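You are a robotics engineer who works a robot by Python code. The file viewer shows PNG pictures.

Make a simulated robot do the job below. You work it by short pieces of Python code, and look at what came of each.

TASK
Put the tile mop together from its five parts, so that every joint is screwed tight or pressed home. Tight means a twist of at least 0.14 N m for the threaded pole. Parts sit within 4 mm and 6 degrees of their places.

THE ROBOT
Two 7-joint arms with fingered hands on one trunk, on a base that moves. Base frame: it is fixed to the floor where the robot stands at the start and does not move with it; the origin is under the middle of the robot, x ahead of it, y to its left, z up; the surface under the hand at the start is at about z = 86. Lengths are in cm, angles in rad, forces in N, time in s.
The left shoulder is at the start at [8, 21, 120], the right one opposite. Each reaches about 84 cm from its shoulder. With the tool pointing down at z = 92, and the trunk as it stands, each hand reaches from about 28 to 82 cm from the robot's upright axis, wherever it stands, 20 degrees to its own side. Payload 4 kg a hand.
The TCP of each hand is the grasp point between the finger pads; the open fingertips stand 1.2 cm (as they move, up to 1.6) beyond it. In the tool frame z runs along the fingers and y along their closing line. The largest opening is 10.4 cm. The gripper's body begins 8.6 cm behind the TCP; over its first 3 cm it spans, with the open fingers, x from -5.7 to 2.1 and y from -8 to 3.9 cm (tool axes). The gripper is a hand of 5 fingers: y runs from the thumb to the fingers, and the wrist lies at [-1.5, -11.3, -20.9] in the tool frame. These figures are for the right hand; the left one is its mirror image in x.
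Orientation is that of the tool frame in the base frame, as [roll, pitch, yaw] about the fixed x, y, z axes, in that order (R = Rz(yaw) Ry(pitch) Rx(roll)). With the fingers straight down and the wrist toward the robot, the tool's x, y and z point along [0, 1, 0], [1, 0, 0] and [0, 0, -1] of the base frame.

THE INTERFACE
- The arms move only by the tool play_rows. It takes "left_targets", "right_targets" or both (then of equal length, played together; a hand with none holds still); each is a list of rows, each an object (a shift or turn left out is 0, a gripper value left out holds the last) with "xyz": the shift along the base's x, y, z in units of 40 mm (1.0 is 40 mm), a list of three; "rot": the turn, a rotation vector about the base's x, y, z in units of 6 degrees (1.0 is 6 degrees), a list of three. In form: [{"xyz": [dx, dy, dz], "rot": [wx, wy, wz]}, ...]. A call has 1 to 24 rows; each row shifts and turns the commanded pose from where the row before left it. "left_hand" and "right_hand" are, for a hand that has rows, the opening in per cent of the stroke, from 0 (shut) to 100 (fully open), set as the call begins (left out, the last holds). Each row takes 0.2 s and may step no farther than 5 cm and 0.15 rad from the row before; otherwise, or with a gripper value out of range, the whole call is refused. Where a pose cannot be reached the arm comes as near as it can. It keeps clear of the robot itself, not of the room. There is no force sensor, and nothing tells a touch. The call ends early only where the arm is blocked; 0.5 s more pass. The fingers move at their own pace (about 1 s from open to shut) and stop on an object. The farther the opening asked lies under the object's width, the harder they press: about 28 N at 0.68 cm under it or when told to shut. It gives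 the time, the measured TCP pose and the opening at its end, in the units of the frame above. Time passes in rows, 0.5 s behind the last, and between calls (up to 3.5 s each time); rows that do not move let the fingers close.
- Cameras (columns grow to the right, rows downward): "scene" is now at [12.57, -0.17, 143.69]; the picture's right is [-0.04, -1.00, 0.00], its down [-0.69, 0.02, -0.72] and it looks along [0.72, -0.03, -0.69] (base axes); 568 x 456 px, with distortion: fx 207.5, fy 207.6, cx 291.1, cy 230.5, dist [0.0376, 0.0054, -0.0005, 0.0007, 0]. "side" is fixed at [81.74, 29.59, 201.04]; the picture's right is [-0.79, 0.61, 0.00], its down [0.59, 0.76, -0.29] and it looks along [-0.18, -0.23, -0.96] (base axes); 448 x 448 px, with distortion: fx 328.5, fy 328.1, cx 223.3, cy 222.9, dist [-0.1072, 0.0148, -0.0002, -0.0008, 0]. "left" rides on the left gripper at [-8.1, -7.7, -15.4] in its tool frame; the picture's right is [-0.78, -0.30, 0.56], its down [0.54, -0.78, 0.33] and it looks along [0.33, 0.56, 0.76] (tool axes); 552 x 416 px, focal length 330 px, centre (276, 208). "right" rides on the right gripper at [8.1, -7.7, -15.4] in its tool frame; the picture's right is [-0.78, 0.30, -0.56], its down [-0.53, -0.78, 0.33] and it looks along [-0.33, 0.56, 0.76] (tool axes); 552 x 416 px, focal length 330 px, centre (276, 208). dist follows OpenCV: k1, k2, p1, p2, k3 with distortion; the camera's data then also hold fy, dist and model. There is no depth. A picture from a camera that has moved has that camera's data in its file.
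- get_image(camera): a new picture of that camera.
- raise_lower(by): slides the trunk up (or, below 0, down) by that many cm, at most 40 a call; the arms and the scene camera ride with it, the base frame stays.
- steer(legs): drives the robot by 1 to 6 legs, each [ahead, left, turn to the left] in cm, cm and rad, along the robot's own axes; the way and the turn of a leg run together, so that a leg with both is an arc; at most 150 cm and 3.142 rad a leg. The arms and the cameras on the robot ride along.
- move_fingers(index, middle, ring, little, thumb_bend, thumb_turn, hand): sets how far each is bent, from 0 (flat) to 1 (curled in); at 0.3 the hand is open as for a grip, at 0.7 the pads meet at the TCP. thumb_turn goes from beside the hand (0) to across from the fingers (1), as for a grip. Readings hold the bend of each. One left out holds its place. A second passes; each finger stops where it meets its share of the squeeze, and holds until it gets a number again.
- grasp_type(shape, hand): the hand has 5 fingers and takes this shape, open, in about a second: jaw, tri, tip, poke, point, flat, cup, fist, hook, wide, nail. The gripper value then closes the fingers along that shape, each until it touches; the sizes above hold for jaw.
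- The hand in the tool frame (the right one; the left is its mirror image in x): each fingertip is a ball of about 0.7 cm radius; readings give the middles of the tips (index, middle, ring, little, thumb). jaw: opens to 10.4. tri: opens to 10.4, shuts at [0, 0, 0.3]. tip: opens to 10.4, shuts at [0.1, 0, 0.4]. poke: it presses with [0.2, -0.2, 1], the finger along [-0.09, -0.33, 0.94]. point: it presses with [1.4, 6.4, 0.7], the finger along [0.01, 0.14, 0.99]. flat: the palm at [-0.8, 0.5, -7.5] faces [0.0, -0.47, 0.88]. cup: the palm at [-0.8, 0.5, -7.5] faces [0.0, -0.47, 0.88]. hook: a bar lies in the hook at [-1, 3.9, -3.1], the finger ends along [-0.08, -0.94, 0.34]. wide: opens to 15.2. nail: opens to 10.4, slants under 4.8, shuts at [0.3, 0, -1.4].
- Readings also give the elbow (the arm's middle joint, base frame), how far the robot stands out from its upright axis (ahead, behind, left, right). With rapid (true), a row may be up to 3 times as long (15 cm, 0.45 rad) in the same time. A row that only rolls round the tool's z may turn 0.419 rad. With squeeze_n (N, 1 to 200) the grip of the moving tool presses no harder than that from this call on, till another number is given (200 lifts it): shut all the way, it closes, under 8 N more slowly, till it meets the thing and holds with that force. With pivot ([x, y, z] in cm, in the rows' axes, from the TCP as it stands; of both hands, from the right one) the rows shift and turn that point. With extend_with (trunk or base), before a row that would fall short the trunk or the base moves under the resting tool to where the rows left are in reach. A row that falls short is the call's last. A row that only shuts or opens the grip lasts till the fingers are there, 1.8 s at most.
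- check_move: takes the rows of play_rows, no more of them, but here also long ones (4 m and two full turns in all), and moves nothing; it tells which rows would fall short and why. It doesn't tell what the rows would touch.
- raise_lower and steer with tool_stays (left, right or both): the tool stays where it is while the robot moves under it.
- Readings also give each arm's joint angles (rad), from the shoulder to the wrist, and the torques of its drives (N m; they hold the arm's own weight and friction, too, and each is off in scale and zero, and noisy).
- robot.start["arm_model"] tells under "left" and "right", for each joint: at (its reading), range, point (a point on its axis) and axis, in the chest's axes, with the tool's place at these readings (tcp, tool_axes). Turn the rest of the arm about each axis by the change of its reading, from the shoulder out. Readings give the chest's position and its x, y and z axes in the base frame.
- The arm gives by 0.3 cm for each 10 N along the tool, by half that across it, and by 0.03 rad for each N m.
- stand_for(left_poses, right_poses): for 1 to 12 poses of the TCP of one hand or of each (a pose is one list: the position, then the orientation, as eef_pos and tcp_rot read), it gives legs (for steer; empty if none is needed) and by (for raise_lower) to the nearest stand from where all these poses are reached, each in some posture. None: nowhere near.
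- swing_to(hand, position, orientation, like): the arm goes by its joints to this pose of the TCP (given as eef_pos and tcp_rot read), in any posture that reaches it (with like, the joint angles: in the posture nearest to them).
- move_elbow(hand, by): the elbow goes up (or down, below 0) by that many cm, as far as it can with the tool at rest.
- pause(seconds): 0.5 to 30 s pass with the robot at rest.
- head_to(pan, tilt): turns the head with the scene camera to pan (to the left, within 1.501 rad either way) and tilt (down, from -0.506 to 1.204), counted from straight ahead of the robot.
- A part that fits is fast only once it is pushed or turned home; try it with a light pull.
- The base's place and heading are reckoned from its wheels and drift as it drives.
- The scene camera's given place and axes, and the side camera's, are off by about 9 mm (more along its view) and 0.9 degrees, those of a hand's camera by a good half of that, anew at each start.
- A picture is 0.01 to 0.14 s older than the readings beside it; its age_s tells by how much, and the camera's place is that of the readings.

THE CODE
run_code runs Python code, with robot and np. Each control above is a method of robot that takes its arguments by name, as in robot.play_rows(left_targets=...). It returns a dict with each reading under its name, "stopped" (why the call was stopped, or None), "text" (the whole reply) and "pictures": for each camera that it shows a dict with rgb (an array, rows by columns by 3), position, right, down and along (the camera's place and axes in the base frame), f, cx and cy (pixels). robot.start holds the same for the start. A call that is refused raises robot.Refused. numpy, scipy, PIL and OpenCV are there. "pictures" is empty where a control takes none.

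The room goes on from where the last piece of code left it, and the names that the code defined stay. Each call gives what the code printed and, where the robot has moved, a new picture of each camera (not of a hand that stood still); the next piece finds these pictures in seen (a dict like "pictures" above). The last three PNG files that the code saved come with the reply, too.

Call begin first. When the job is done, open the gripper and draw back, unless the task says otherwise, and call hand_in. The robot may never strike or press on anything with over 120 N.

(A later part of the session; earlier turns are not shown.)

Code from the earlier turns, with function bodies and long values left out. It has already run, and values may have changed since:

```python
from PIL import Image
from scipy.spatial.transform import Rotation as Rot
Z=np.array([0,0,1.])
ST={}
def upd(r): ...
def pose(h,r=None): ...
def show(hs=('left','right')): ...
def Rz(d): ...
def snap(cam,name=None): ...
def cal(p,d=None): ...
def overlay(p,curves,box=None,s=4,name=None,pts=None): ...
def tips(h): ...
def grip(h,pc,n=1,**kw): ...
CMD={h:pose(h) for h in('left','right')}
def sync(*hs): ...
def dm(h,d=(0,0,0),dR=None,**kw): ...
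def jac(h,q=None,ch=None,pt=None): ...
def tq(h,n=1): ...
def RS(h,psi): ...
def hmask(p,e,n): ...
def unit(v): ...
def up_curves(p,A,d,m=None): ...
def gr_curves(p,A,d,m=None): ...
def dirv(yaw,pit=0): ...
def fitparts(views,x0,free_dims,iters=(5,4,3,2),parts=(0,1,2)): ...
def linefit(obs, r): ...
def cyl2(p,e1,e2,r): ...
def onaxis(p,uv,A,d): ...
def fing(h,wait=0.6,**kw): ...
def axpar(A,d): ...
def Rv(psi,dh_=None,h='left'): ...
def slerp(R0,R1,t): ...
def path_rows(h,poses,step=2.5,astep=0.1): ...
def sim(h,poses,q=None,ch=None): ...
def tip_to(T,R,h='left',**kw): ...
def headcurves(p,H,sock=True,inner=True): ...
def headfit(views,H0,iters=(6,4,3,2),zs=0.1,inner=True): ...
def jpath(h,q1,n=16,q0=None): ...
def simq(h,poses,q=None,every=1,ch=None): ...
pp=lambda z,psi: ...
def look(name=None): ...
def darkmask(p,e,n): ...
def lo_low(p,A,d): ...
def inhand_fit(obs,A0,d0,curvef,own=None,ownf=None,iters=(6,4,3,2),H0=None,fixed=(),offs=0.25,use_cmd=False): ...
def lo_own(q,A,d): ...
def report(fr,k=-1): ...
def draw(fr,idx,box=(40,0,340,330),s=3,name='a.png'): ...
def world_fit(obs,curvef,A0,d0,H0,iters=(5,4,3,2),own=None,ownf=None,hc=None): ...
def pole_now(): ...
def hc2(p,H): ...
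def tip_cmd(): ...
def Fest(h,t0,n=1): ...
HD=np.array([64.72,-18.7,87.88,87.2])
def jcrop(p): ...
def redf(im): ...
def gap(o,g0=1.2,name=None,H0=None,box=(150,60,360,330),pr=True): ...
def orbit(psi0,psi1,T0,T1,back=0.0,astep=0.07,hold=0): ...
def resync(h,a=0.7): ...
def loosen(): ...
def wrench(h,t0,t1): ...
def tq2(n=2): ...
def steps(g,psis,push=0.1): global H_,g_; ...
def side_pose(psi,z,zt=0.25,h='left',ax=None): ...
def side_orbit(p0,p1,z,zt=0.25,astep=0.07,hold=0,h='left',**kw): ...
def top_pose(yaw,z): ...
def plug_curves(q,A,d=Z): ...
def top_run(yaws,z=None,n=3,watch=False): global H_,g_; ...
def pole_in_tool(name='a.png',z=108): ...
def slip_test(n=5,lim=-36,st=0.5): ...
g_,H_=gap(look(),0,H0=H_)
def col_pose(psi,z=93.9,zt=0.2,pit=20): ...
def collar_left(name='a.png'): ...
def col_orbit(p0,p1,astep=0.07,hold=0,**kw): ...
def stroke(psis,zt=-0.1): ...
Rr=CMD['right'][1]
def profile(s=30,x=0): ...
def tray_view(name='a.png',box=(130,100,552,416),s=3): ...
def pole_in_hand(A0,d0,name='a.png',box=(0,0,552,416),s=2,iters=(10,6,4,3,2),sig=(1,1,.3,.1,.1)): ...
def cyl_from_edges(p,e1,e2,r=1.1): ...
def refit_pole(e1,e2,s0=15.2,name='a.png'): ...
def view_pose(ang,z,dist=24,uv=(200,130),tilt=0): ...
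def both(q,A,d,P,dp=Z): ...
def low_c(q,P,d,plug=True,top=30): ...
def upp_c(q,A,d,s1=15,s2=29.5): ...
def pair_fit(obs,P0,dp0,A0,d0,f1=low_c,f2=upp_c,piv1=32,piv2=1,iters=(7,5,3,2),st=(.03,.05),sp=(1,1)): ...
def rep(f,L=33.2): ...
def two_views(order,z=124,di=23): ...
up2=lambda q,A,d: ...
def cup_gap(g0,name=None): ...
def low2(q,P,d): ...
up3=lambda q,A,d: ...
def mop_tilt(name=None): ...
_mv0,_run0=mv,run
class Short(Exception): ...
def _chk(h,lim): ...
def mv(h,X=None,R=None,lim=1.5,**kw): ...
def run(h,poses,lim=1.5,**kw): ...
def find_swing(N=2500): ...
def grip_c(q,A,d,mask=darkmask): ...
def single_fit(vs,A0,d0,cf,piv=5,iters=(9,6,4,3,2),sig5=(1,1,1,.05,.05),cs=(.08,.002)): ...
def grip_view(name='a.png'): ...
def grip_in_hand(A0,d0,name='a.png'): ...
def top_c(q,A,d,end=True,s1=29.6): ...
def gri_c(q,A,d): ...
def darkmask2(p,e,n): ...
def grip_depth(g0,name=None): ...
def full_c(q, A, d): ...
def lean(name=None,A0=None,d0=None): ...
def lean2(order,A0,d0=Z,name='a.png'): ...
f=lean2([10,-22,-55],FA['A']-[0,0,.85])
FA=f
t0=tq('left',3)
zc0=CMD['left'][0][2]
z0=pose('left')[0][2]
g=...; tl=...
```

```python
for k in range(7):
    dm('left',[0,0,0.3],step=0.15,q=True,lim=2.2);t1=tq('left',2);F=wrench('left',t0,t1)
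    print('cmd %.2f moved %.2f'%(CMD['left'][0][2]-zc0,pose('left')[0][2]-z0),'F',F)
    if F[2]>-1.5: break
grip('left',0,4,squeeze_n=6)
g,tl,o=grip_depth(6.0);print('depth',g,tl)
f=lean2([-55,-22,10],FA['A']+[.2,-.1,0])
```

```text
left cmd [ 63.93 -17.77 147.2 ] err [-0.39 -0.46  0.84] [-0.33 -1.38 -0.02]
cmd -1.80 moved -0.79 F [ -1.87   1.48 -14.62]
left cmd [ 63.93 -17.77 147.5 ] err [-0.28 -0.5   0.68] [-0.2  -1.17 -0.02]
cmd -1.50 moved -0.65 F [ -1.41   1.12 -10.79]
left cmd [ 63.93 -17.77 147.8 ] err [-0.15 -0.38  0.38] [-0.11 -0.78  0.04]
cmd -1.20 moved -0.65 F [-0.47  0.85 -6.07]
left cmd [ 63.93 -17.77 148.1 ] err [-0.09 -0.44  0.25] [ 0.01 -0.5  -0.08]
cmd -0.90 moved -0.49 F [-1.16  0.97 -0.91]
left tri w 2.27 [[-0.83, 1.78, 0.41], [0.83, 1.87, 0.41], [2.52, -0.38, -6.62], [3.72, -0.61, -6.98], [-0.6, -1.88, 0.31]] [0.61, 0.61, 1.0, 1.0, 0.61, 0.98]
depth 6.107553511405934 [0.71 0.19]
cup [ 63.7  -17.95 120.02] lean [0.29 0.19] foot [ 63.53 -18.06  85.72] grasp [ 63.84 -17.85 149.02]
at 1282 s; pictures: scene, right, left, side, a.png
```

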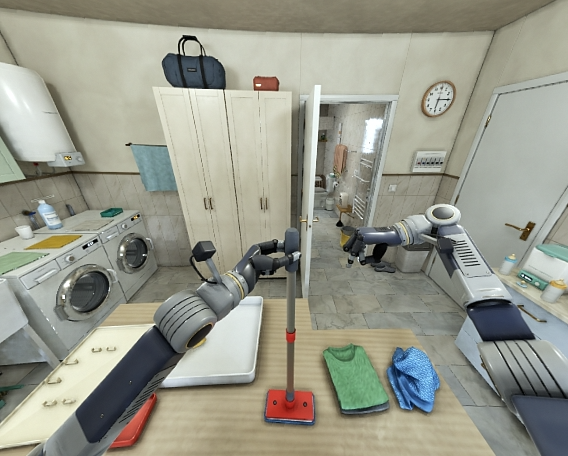

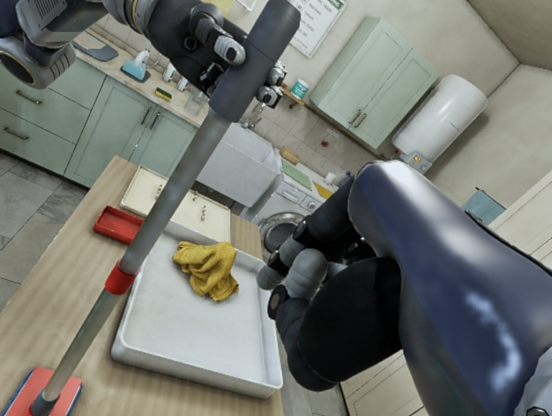

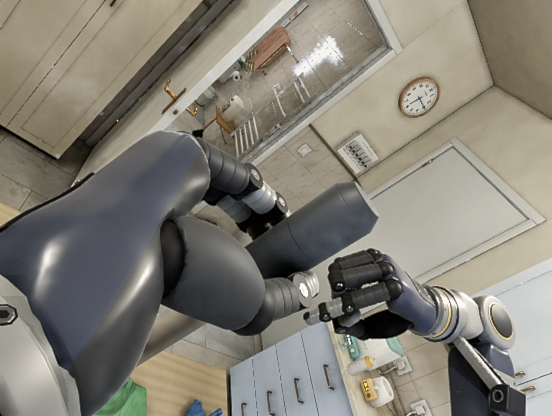

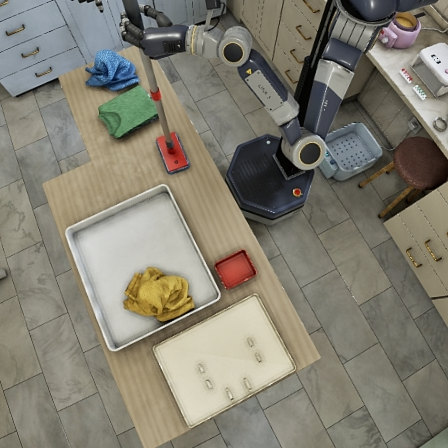

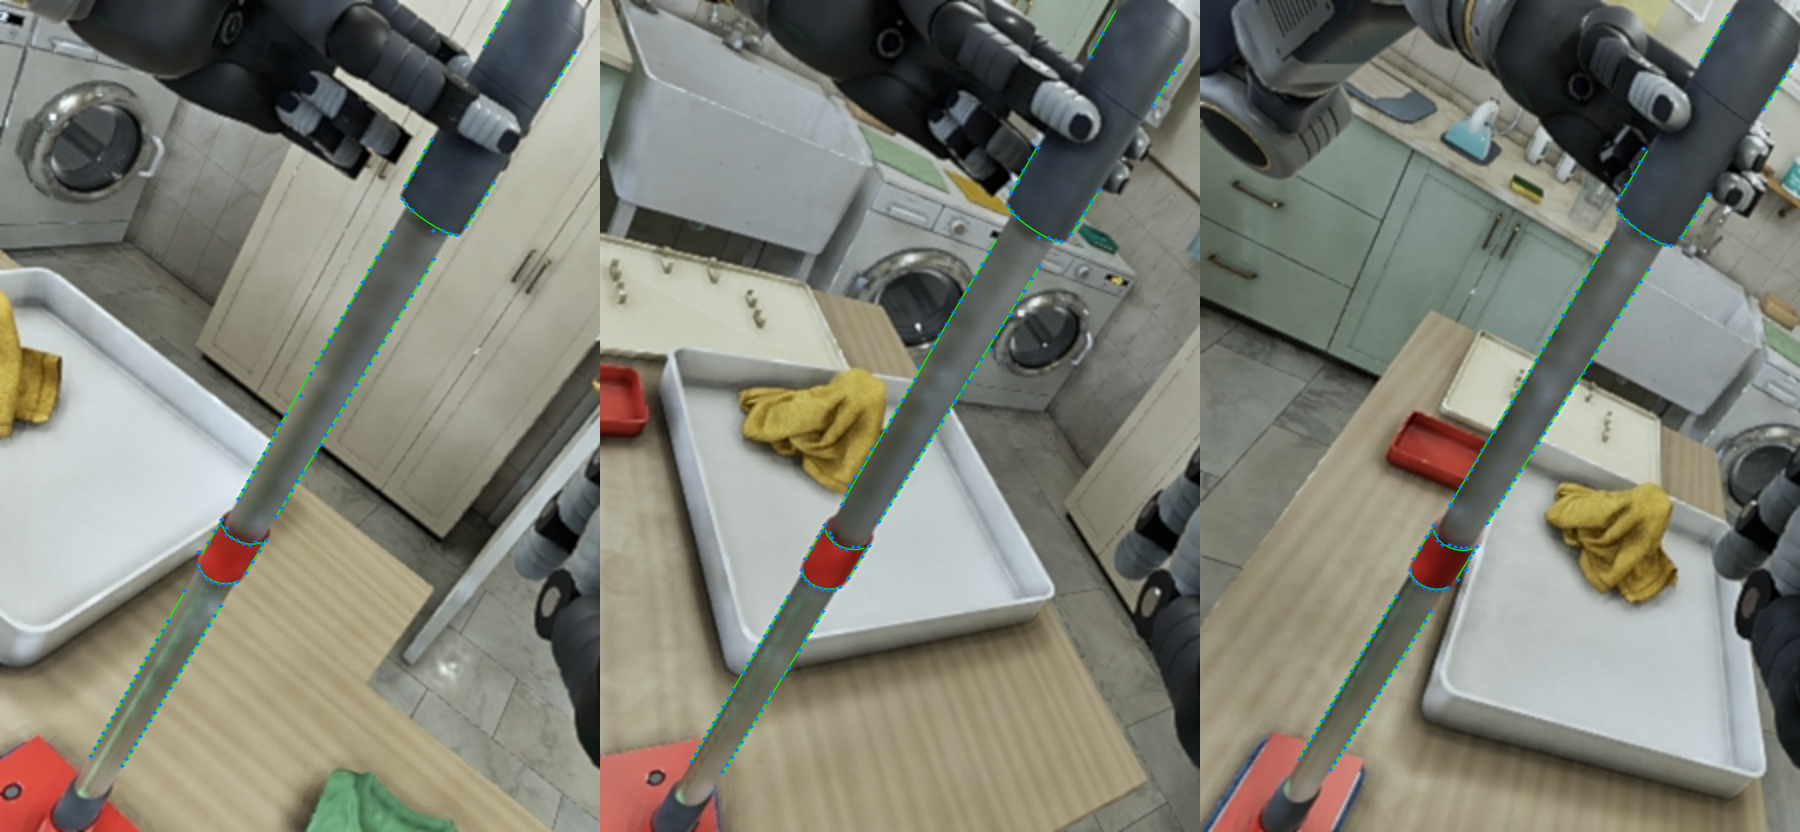

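```python
FA=f
grip('left',36,4);print(*lean())
grip('left',65,5);print(*lean())
resync('left',0.7)
X,R=CMD['left'];b=unit(np.r_[R[:2,2],0])
mv('left',X-b*3,R,step=0.6,hold=1);print(*lean())
mv('left',X-b*12,R,step=1.5,hold=1);print(*lean())
show()
```

```text
left tri w 3.75 [[-0.95, 2.58, 0.43], [0.97, 2.6, 0.37], [2.51, -0.73, -5.56], [3.64, -0.79, -6.17], [-0.06, -2.67, 0.34]] [0.56, 0.55, 0.95, 0.96, 0.56, 1.0]
[ 63.85 -17.95 119.94] [0.13 0.7 ]
left tri w 6.77 [[-0.96, 4.03, 0.4], [0.9, 4.17, 0.4], [2.51, -0.73, -5.56], [3.73, -0.9, -6.23], [0.13, -4.2, 0.3]] [0.44, 0.44, 0.95, 0.96, 0.44, 1.0]
[ 63.85 -17.95 119.94] [0.13 0.7 ]
left cmd [ 63.04 -15.19 148.07] err [-0.07 -0.23  0.02] [ 0.05 -0.01  0.05]
[ 63.66 -17.97 119.92] [0.11 0.9 ]
left cmd [ 60.26  -6.63 148.07] err [ 0.11 -0.01 -0.02] [-0.03 -0.01 -0.01]
[ 63.67 -17.97 119.89] [0.13 1.06]
left pos [ 60.37  -6.64 148.05] x [ 0. -0. -1.] y [0.95 0.31 0.  ] z [ 0.31 -0.95  0.  ] w 6.77 
   q [1.157, 0.897, -1.1, 2.129, 1.094, -0.679, 1.583] tq [-0.09, 8.19, 3.33, 1.76, -0.01, 1.2, -0.04] elb [ 25.47  24.41 127.04] bend [0.44, 0.44, 0.95, 0.96, 0.44, 1.0]
right pos [ 69.79 -33.17 141.22] x [-1.    0.05  0.08] y [0.08 0.85 0.52] z [-0.05  0.52 -0.85] w 0.03 
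   q [0.496, 1.391, -0.606, 0.735, 1.897, -1.749, -1.098] tq [-0.12, 16.52, 2.6, 2.33, 0.95, 0.54, -0.04] elb [ 44.22 -53.75 139.66] bend [0.71, 0.93, 0.95, 0.96, 1.0, 1.0]
t 1289.0 chest [ 10.7  -18.49 146.44] hd 0.016000000000000014
at 1289 s; pictures: scene, left, side
```

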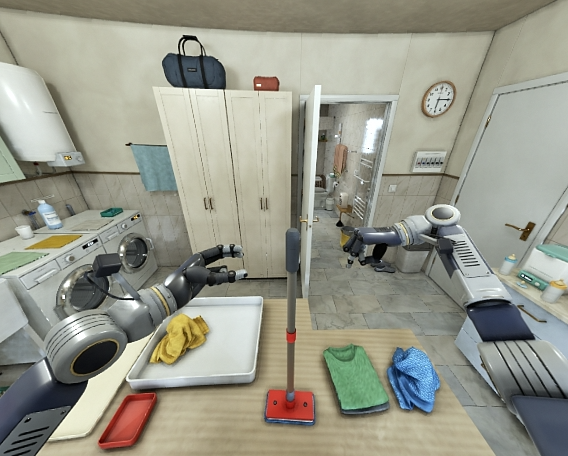

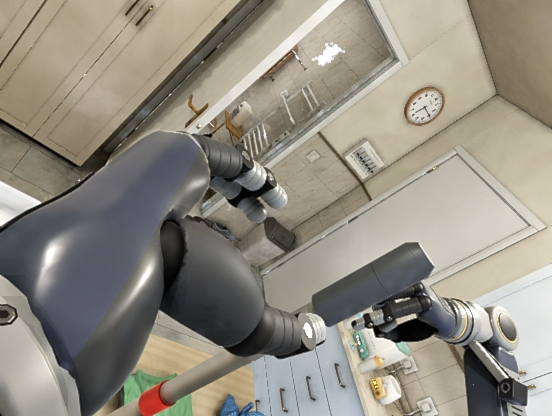

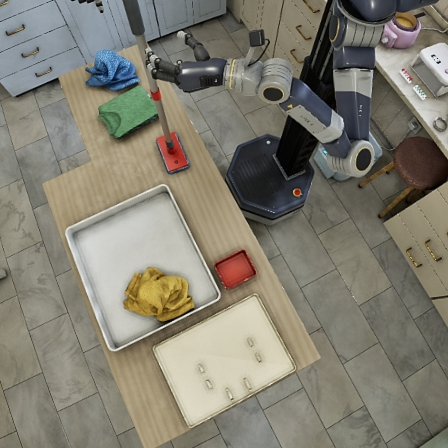

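```python
AX=np.array([63.55,-18.05,0])
X,R=CMD['left']
mv('left',[60,2,138],RS('left',-76),step=2.0,q=True)
run('right',[view_pose(0,138,33),view_pose(-20,130,33)],q=True);VA=[-20]
upd(robot.raise_lower(by=-20));sync()
run('right',[view_pose(-20,99,29)],q=True)
Xc,Rcc=col_pose(-76,93.9,9.0)
mv('left',Xc+[0,2,6],Rcc,step=2.0,astep=0.08,hold=1)
show()
sim('left',[col_pose(-76,93.9,z) for z in(9,4,0)]+[col_pose(p_,93.9,0) for p_ in(-84,-92)])
```

```text
right cmd [ 60.55 -35.87 130.86] err [-0.08 -0.5   0.08] [ 0.13 -0.01  0.34]
left cmd [ 61.5   -7.84 102.98] err [ 0.13 -0.1  -0.01] [-0.04 -0.16 -0.29]
left pos [ 61.64  -7.95 102.97] x [-0.08  0.33 -0.94] y [0.97 0.24 0.  ] z [ 0.22 -0.91 -0.34] w 6.78 
   q [1.426, 0.501, -1.564, 1.834, 1.196, -0.642, 0.667] tq [0.61, 5.23, 2.79, 5.51, 0.48, 0.78, 0.03] elb [ 18.    16.93 100.28] bend [0.44, 0.44, 0.95, 0.96, 0.44, 1.0]
right pos [ 62.65 -32.48  98.22] x [-0.83  0.55  0.08] y [0.51 0.69 0.52] z [ 0.23  0.48 -0.85] w 0.03 
   q [0.962, 0.496, -0.852, 1.555, 1.419, -1.241, -0.986] tq [-0.16, 8.46, 2.01, 4.51, 0.91, 0.61, -0.02] elb [ 25.06 -51.11  99.51] bend [0.71, 0.93, 0.95, 0.96, 1.0, 1.0]
t 1300.4 chest [ 10.6  -18.49 126.5 ] hd 0.016000000000000014
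[61.5  -9.84 96.98] q [ 1.49  0.42 -1.71  1.69  1.28 -0.52  0.44] e 0.00 elb [16.86 15.04 99.23] wr [ 45.61   6.98 102.72]
[ 62.64 -14.4   95.27] q [ 1.3   0.33 -1.62  1.62  1.13 -0.45  0.51] e 0.00 elb [18.58 12.56 98.21] wr [ 46.75   2.42 101.  ]
[ 63.55 -18.05  93.9 ] q [ 1.07  0.3  -1.49  1.54  1.01 -0.36  0.61] e 0.00 elb [20.34 11.2  97.85] wr [47.65 -1.22 99.64]
[ 63.55 -18.05  93.9 ] q [ 0.96  0.41 -1.41  1.46  1.39 -0.46  0.3 ] e 0.00 elb [22.77 13.21 98.86] wr [50.15  0.82 99.64]
[ 63.55 -18.05  93.9 ] q [ 0.85  0.48 -1.3   1.36  1.63 -0.6   0.09] e 0.00 elb [25.13 13.99 99.7 ] wr [52.91  2.5  99.64]
at 1300 s; pictures: scene, right, left, side
```

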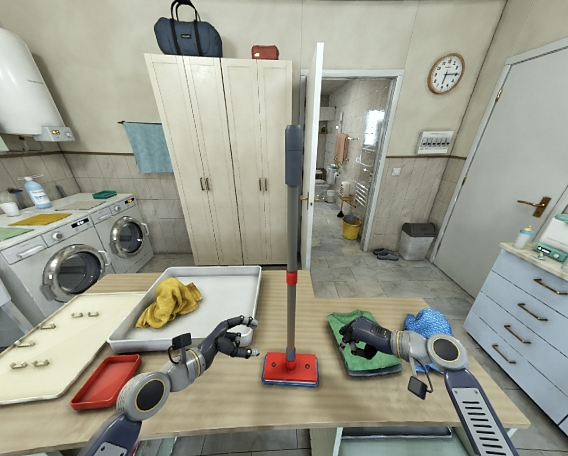

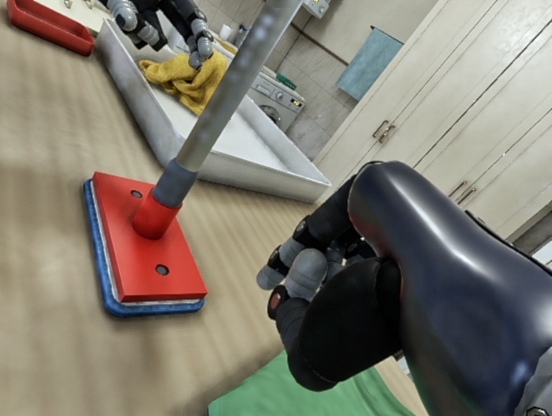

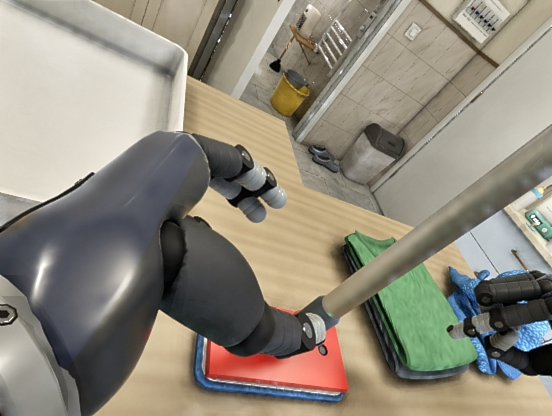

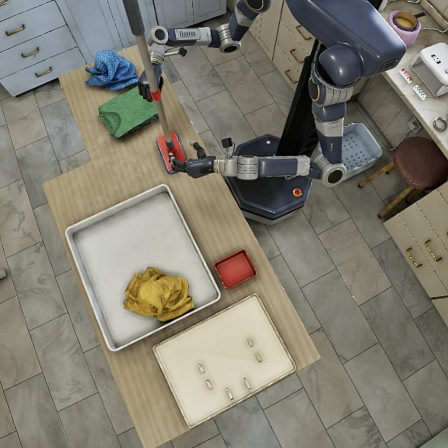

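```python
print(HD,H_)
run('left',[col_pose(-76,93.9,9),col_pose(-76,93.9,4)],step=1.2,hold=1)
x=collar_left('a.png')
```

```text
[ 64.72 -18.7   87.88  87.2 ] [ 63.82 -18.42  87.88  87.26]
left cmd [ 62.64 -14.4   95.27] err [ 0.27 -0.07  0.04] [-0.04 -0.16 -0.29]
[-0.05  0.41  0.03]
at 1303 s; pictures: scene, left, side, a.png
```

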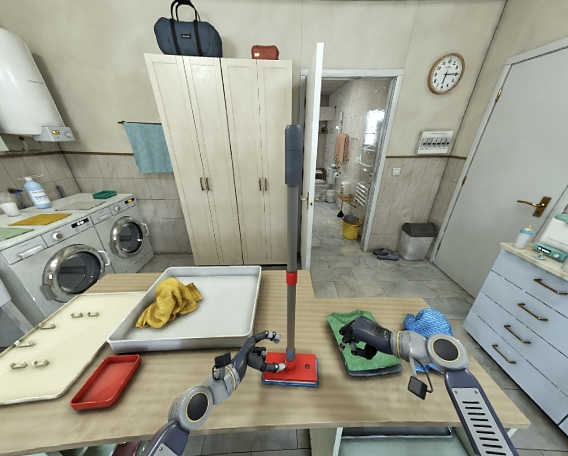

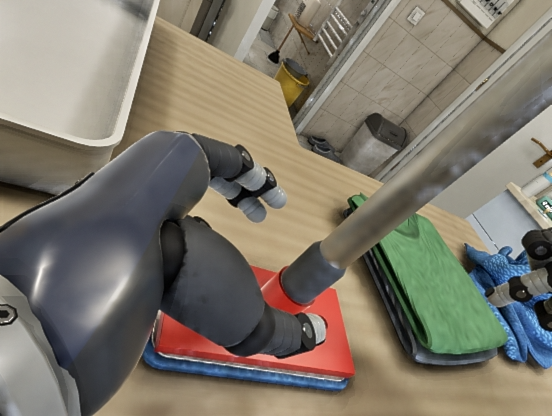

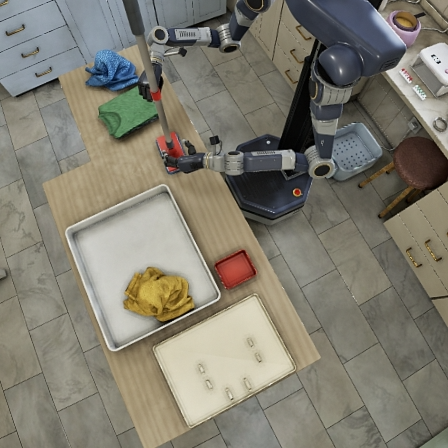

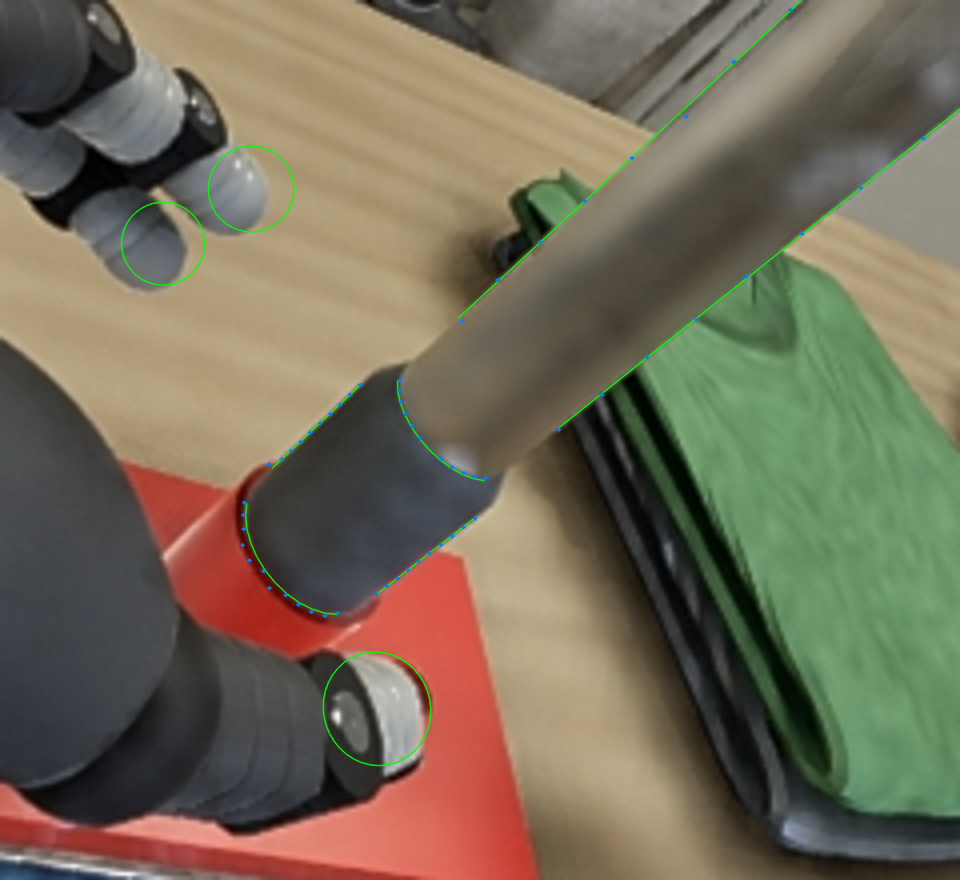

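```python
AX=AX+np.array([x[0]-0.15,x[1],0])
mv('left',*col_pose(-74,93.9,-0.05),step=0.8,hold=1)
x=collar_left('a.png')
X1,R1=pose('left');print('collar in tool',R1.T@(AX+[x[0],x[1],93.9]-X1))
AX=AX+np.array([x[0],x[1],0])*0.7
HH=np.r_[AX[:2],87.88,87.]
def head_now(name=None):
    global HH
    q=cal(look());H,cs=headfit([q],HH,iters=(9,6,4,3,2),inner=False);HH=H.copy()
    if name: overlay(cs[0],[c[0] for c in headcurves(cs[0],H,False,False)],(40,100,280,340),3,name)
    return H
print(head_now('b.png'))
def stroke2(psis,z=93.9,head=False):
    out=[]
    for p_ in psis:
        X,R=col_pose(p_,z,-0.05)
        _mv0('left',X,R,astep=0.02,q=True)
        t=tq('left',2);X1,R1=pose('left')
        out.append(dict(t=t,dX=X1-X,dR=np.degrees(Rot.from_matrix(R1@R.T).as_rotvec()),J=jac('left',pt=AX+[0,0,93.9]),q=np.array(ST['r']['left_joint angles']),w=ST['r']['left_grip_width'],H=head_now() if head else None))
        if abs(out[-1]['dR'][2])>2.5: print('lagging',p_);break
    return out
PS=list(range(-77,-92,-2))
dry=stroke2(PS)
for p_,a in zip(PS,dry): print(p_,a['dX'],a['dR'],a['q'])
mv('left',*col_pose(-74,93.9,-0.05),astep=0.05,hold=1);show(['left'])
```

```text
left cmd [ 63.36 -17.68  93.88] err [-0.08 -0.17  0.11] [-0.    0.15  0.05]
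[0.26 0.01 0.03]
collar in tool [ 0.13  0.39 -0.09]
[ 63.77 -17.86  87.83  88.05]
-77 [0.01 0.07 0.02] [-0.01 -0.01  0.34] [ 1.1   0.33 -1.53  1.55  1.06 -0.36  0.59]
-79 [ 0.01 -0.08  0.01] [-0.07 -0.03  0.04] [ 1.07  0.39 -1.54  1.53  1.17 -0.36  0.54]
-81 [-0.   -0.05  0.02] [0.14 0.13 0.05] [ 1.04  0.44 -1.54  1.51  1.27 -0.36  0.48]
-83 [ 0.11  0.06 -0.  ] [ 0.05 -0.1  -0.16] [ 1.02  0.47 -1.53  1.49  1.41 -0.37  0.37]
-85 [0.01 0.01 0.05] [0.03 0.13 0.1 ] [ 0.99  0.49 -1.51  1.47  1.48 -0.4   0.31]
-87 [-0.02  0.02 -0.  ] [-0.01 -0.23 -0.13] [ 0.97  0.5  -1.48  1.44  1.57 -0.44  0.21]
-89 [-0.02 -0.07 -0.07] [-0.01 -0.07  0.01] [ 0.95  0.51 -1.45  1.42  1.62 -0.48  0.16]
-91 [ 0.09 -0.03 -0.16] [-0.01  0.03  0.18] [ 0.92  0.53 -1.42  1.39  1.67 -0.52  0.12]
left cmd [ 63.55 -17.68  93.88] err [0.11 0.16 0.02] [-0.13 -0.01 -0.2 ]
left pos [ 63.66 -17.52  93.9 ] x [-0.09  0.33 -0.94] y [ 0.96  0.27 -0.  ] z [ 0.26 -0.9  -0.34] w 6.78 
   q [1.134, 0.271, -1.541, 1.573, 0.923, -0.358, 0.67] tq [0.79, 3.06, 0.77, 6.19, 0.43, 0.94, -0.07] elb [19.49 10.65 97.38] bend [0.44, 0.44, 0.95, 0.96, 0.44, 1.0]
t 1316.5 chest [ 10.6  -18.62 126.44] hd 0.016000000000000014
at 1317 s; pictures: scene, left, side, a.png, b.png
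```

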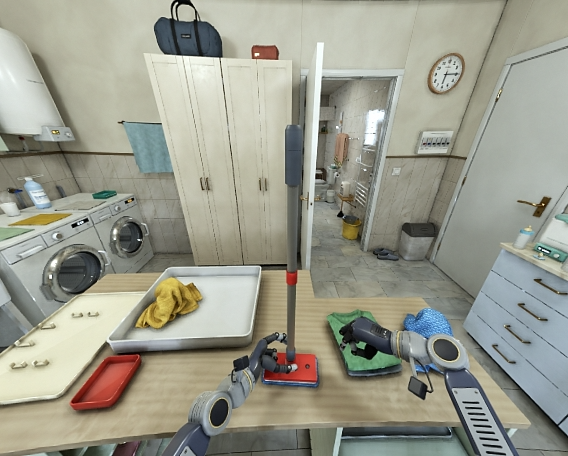

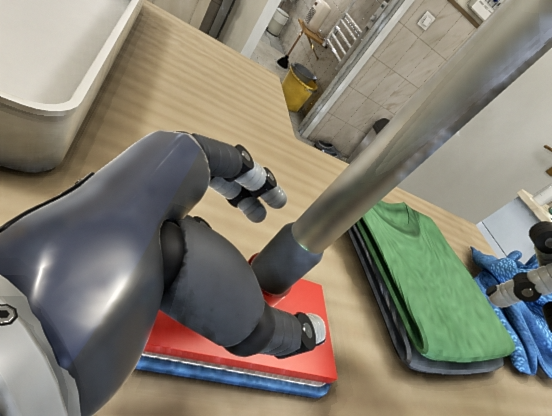

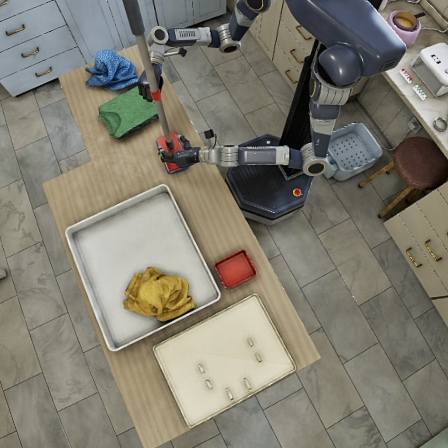

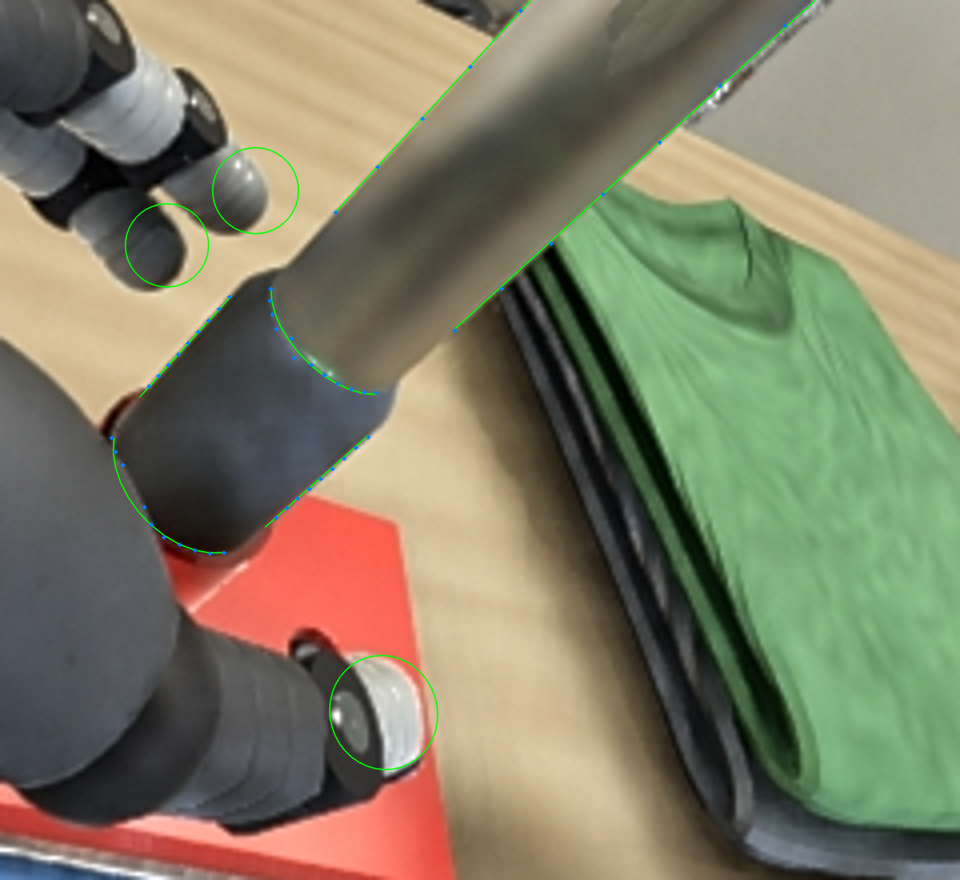

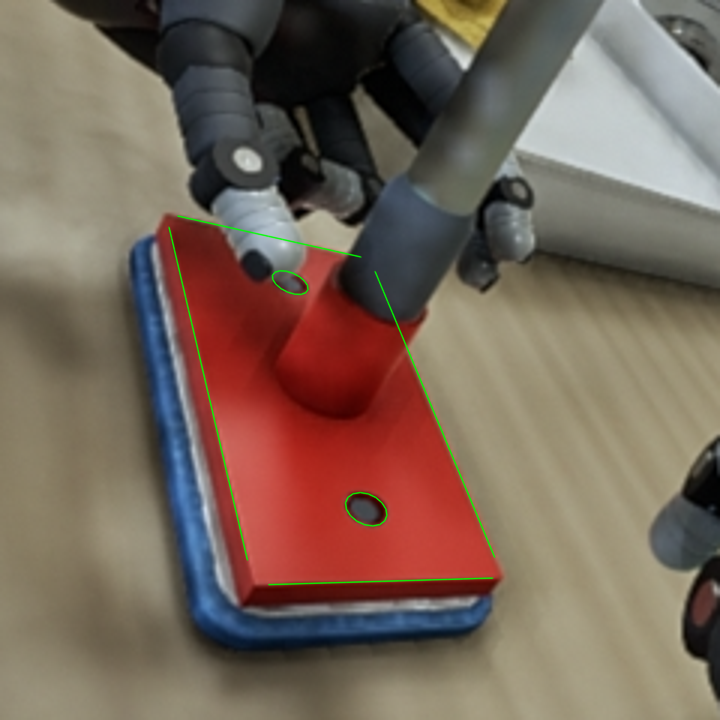

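```python
grip('left',0,8,squeeze_n=6)
print(head_now())
grip('left',0,4,squeeze_n=200)
print(head_now())
_mv0('left',*col_pose(-75,93.6,-0.05),step=0.15,astep=0.02)
wet=stroke2(PS,93.6,True)
w=np.array([1/.5,1/.5,1/.3,1/.3,1/.1,1/.1,1/.05])
for p_,a,b in zip(PS,dry,wet):
    W=np.linalg.lstsq(b['J'].T*w[:,None],(b['t']-a['t'])*w,rcond=None)[0]
    print(p_,'W',W,'dX',b['dX'],'dR',b['dR'],'dq %.2f'%np.abs(a['q']-b['q']).max(),b['w'],'head',b['H'])
head_now('a.png');tips('left')
```

```text
left tri w 2.19 [[-0.86, 1.79, 0.38], [0.8, 1.76, 0.44], [2.5, -0.37, -6.6], [3.65, -0.51, -7.15], [-0.07, -2.1, 0.31]] [0.62, 0.62, 1.0, 1.0, 0.6, 1.0]
[ 63.6  -17.79  87.79  87.74]
left tri w 1.85 [[-1.01, 1.6, 0.39], [0.95, 1.73, 0.35], [2.43, -0.38, -6.49], [3.7, -0.63, -7.01], [0.03, -1.91, 0.24]] [0.63, 0.63, 1.0, 1.0, 0.6, 1.0]
[ 63.59 -17.77  87.76  87.72]
left cmd [ 63.55 -17.68  93.58] err [ 0.12 -0.02  0.22] [-0.22 -0.37  0.18]
-77 W [ 5.47 -0.51 -6.38  0.1   0.38 -0.63] dX [ 0.09 -0.05  0.26] dR [-0.36 -0.27  0.36] dq 0.07 1.77 head [ 63.73 -17.76  87.73  87.57]
-79 W [-0.35  1.61 -3.7   0.11  0.24 -0.25] dX [-0.03  0.1   0.17] dR [-0.08 -0.29  0.63] dq 0.08 1.73 head [ 63.64 -17.66  87.71  86.66]
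-81 W [ 2.68  1.01 -5.58 -0.19  0.1  -0.97] dX [-0.05  0.13  0.18] dR [-0.16 -0.19  0.47] dq 0.11 1.73 head [ 63.58 -17.64  87.7   86.16]
-83 W [ 2.93 -0.8  -2.48  0.42  0.51 -0.44] dX [-0.    0.1   0.21] dR [-0.34 -0.17  0.7 ] dq 0.12 1.74 head [ 63.57 -17.63  87.72  84.52]
-85 W [-1.59 -0.58 -2.02  0.95  0.65  0.42] dX [0.03 0.1  0.16] dR [-0.44 -0.4   0.48] dq 0.12 1.73 head [ 63.6  -17.64  87.72  82.36]
-87 W [ 2.29 -0.44 -4.86  0.38  0.4  -0.51] dX [0.11 0.15 0.27] dR [-0.46 -0.35  0.89] dq 0.09 1.69 head [ 63.61 -17.64  87.72  82.13]
-89 W [ 4.67 -2.61 -5.9   0.16  0.36 -1.27] dX [0.13 0.15 0.26] dR [-0.18 -0.15  0.68] dq 0.09 1.68 head [ 63.61 -17.64  87.72  81.91]
-91 W [ 6.44 -2.33 -6.68  0.16  0.44 -1.18] dX [0.19 0.05 0.21] dR [-0.42 -0.3   0.88] dq 0.09 1.61 head [ 63.63 -17.7   87.73  79.35]
left tri w 1.61 [[-0.9, 1.56, 0.4], [0.84, 1.6, 0.4], [2.43, -0.38, -6.49], [3.65, -0.5, -7.03], [-0.05, -2.01, 0.32]] [0.64, 0.64, 1.0, 1.0, 0.6, 1.0]
at 1331 s; pictures: scene, left, side, a.png
```

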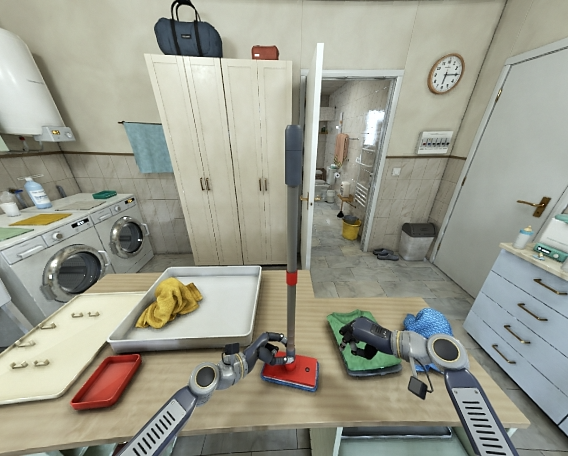

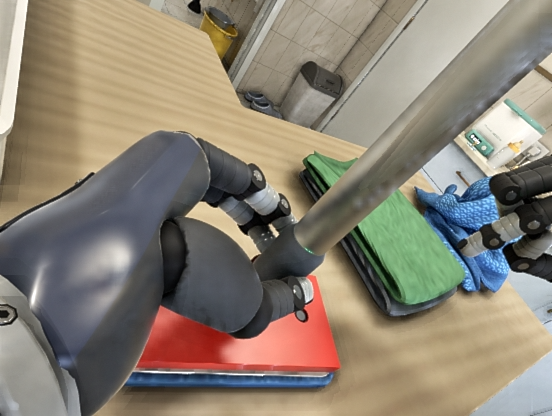

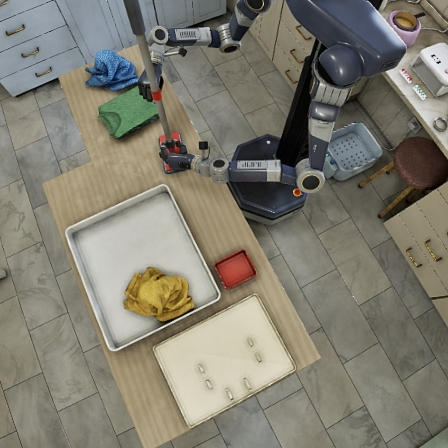

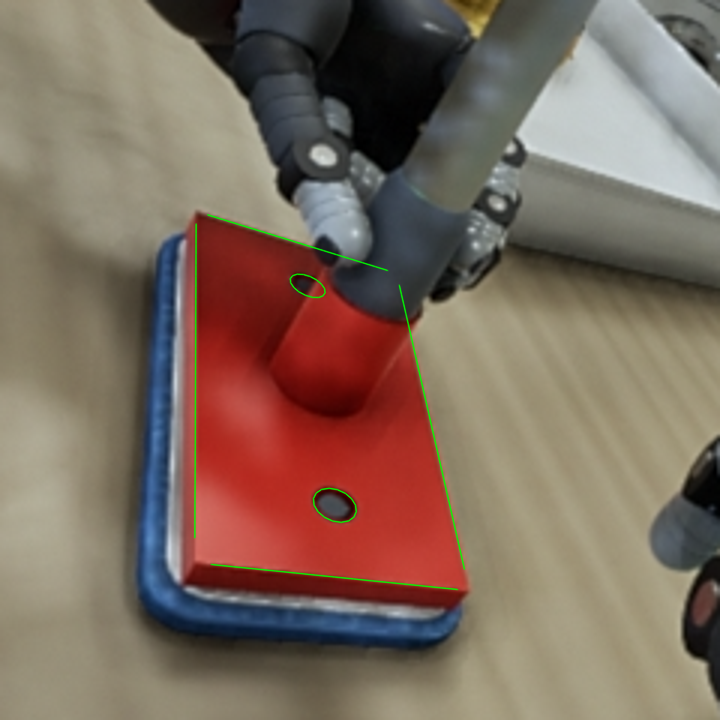

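```python
_mv0('left',*col_pose(-91,93.85,-0.05),step=0.15,hold=1)
grip('left',0,3,squeeze_n=6)
grip('left',32,4)
grip('left',65,5)
print(head_now())
resync('left',0.8)
X,R=CMD['left']
mv('left',X-R[:,2]*4,R,step=0.8,hold=1)
mv('left',X-R[:,2]*9+[-1,0,2],R,step=1.5,hold=1)
print(head_now('a.png'));show()
```

```text
left cmd [ 63.53 -17.68  93.83] err [0.34 0.   0.02] [-0.3  -0.14  0.68]
left tri w 1.97 [[-0.84, 1.6, 0.37], [0.79, 1.65, 0.51], [2.43, -0.38, -6.49], [3.65, -0.5, -7.03], [0.07, -2.12, 0.29]] [0.63, 0.62, 1.0, 1.0, 0.6, 1.0]
left tri w 3.17 [[-0.89, 2.43, 0.38], [0.91, 2.5, 0.34], [2.51, -0.69, -5.59], [3.6, -0.95, -6.23], [0.02, -2.53, 0.3]] [0.57, 0.57, 0.95, 0.97, 0.58, 1.0]
left tri w 6.97 [[-0.94, 3.95, 0.45], [0.87, 4.01, 0.45], [2.51, -0.69, -5.59], [3.6, -0.95, -6.23], [-0.01, -4.27, 0.24]] [0.44, 0.44, 0.95, 0.97, 0.43, 0.99]
[ 63.69 -17.74  87.74  76.19]
left cmd [ 63.7  -14.04  95.18] err [0.05 0.13 0.06] [-0.08 -0.04  0.03]
left cmd [62.77 -9.33 98.87] err [-0.07  0.14  0.11] [-0.08 -0.04  0.14]
[ 63.68 -17.74  87.75  76.31]
left pos [62.7  -9.2  98.98] x [ 0.01  0.34 -0.94] y [ 1.   -0.01  0.  ] z [-0.01 -0.94 -0.34] w 6.97 
   q [1.189, 0.674, -1.503, 1.518, 1.803, -0.674, 0.136] tq [-0.08, 7.37, 3.37, 4.27, 0.9, 0.29, -0.1] elb [ 22.62  20.72 103.1 ] bend [0.44, 0.44, 0.95, 0.97, 0.43, 0.99]
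right pos [ 62.57 -32.68  98.29] x [-0.83  0.55  0.09] y [0.51 0.69 0.52] z [ 0.22  0.48 -0.85] w 0.03 
   q [0.962, 0.494, -0.852, 1.553, 1.419, -1.243, -0.991] tq [-0.01, 8.13, 2.01, 4.35, 0.88, 0.66, -0.02] elb [ 25.21 -50.85  99.39] bend [0.71, 0.93, 0.95, 0.96, 1.0, 1.0]
t 1339.6 chest [ 10.62 -18.4  126.45] hd 0.016000000000000014
at 1340 s; pictures: scene, left, side, a.png
```

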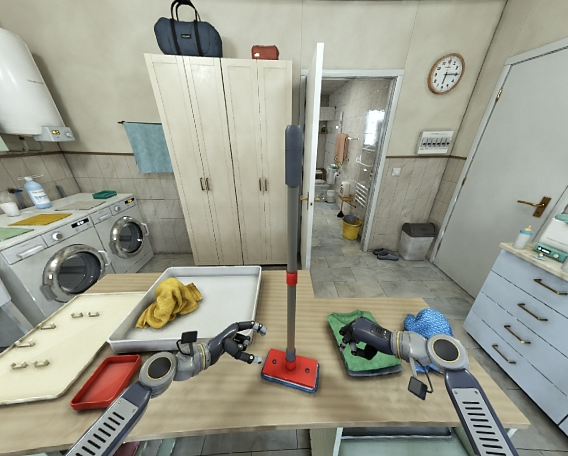

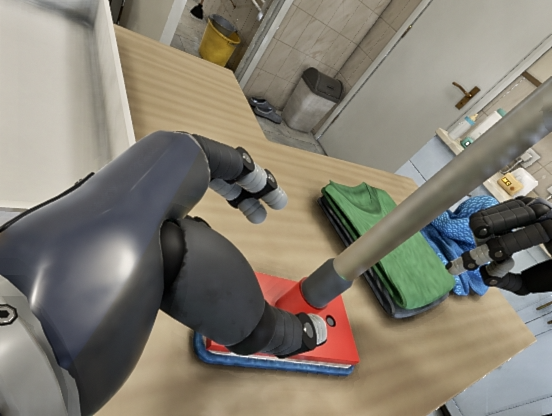

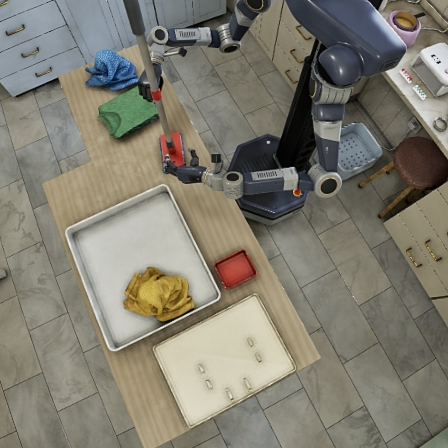

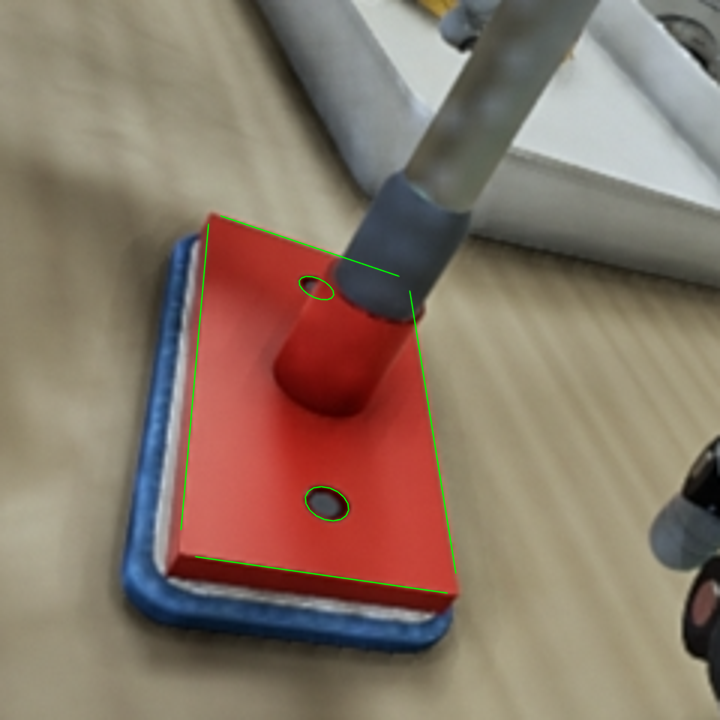

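```python
X,R=CMD['left']
mv('left',[58,6,110],Rz(15)@R,step=2.0,astep=0.08,q=True)
oH=look()
run('right',[view_pose(-20,112,29),view_pose(-20,119,28)],hold=1,q=True);oC=look()
run('right',[(np.array([52,-40,116.]),Rz(-15)@Rr),(np.array([48,-42,114.]),Rz(-10)@Rr)],q=True)
upd(robot.grasp_type(shape='jaw',hand='right'));upd(robot.grasp_type(shape='jaw',hand='left'))
grip('left',100,2,squeeze_n=200);grip('right',100,2)
upd(robot.pause(seconds=3))
s1=snap('side');s0=robot.start['pictures']['side']['rgb'];sc=snap('scene')
Image.fromarray(np.hstack([s0,s1['rgb'],(0.5*s0+0.5*s1['rgb']).astype(np.uint8)])).save('a.png')
Image.fromarray(np.hstack([np.array(Image.fromarray(oH['rgb']).crop((60,130,240,330)).resize((720,800),Image.BICUBIC)),np.array(Image.fromarray(oC['rgb']).crop((130,20,310,220)).resize((720,800),Image.BICUBIC))])).save('b.png')
show()
```

```text
left jaw w 9.5 [[-0.6, 5.78, 0.27], [1.15, 5.91, 0.37], [2.77, 5.96, -0.04], [4.31, 5.72, -1.97], [0.02, -5.8, 0.06]] [0.32, 0.3, 0.3, 0.3, 0.35, 0.98]
right jaw w 10.23 [[0.58, 5.78, 0.29], [-1.05, 5.92, 0.38], [-2.88, 6.04, -0.02], [-4.27, 5.74, -2.0], [0.05, -6.01, 0.21]] [0.3, 0.3, 0.3, 0.31, 0.3, 0.97]
left pos [ 58.03   5.94 110.07] x [-0.08  0.33 -0.94] y [0.97 0.24 0.01] z [ 0.23 -0.91 -0.34] w 9.5 
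   q [1.681, 0.901, -1.482, 1.847, 1.822, -0.791, 0.45] tq [0.3, 8.02, 4.01, 3.14, 0.78, 0.74, -0.09] elb [ 13.15  25.78 107.63] bend [0.32, 0.3, 0.3, 0.3, 0.35, 0.98]
right pos [ 47.9  -41.85 113.95] x [-0.91  0.4   0.08] y [0.38 0.77 0.52] z [ 0.14  0.51 -0.85] w 10.23 
   q [1.255, 0.707, -0.599, 1.874, 1.843, -1.803, -0.677] tq [0.03, 8.43, 1.96, 1.38, 0.73, 0.98, -0.04] elb [ 23.55 -56.72 102.71] bend [0.3, 0.3, 0.3, 0.31, 0.3, 0.97]
t 1353.3 chest [ 10.52 -18.43 126.4 ] hd 0.016000000000000014
at 1354 s; pictures: scene, right, left, side, a.png, b.png
```

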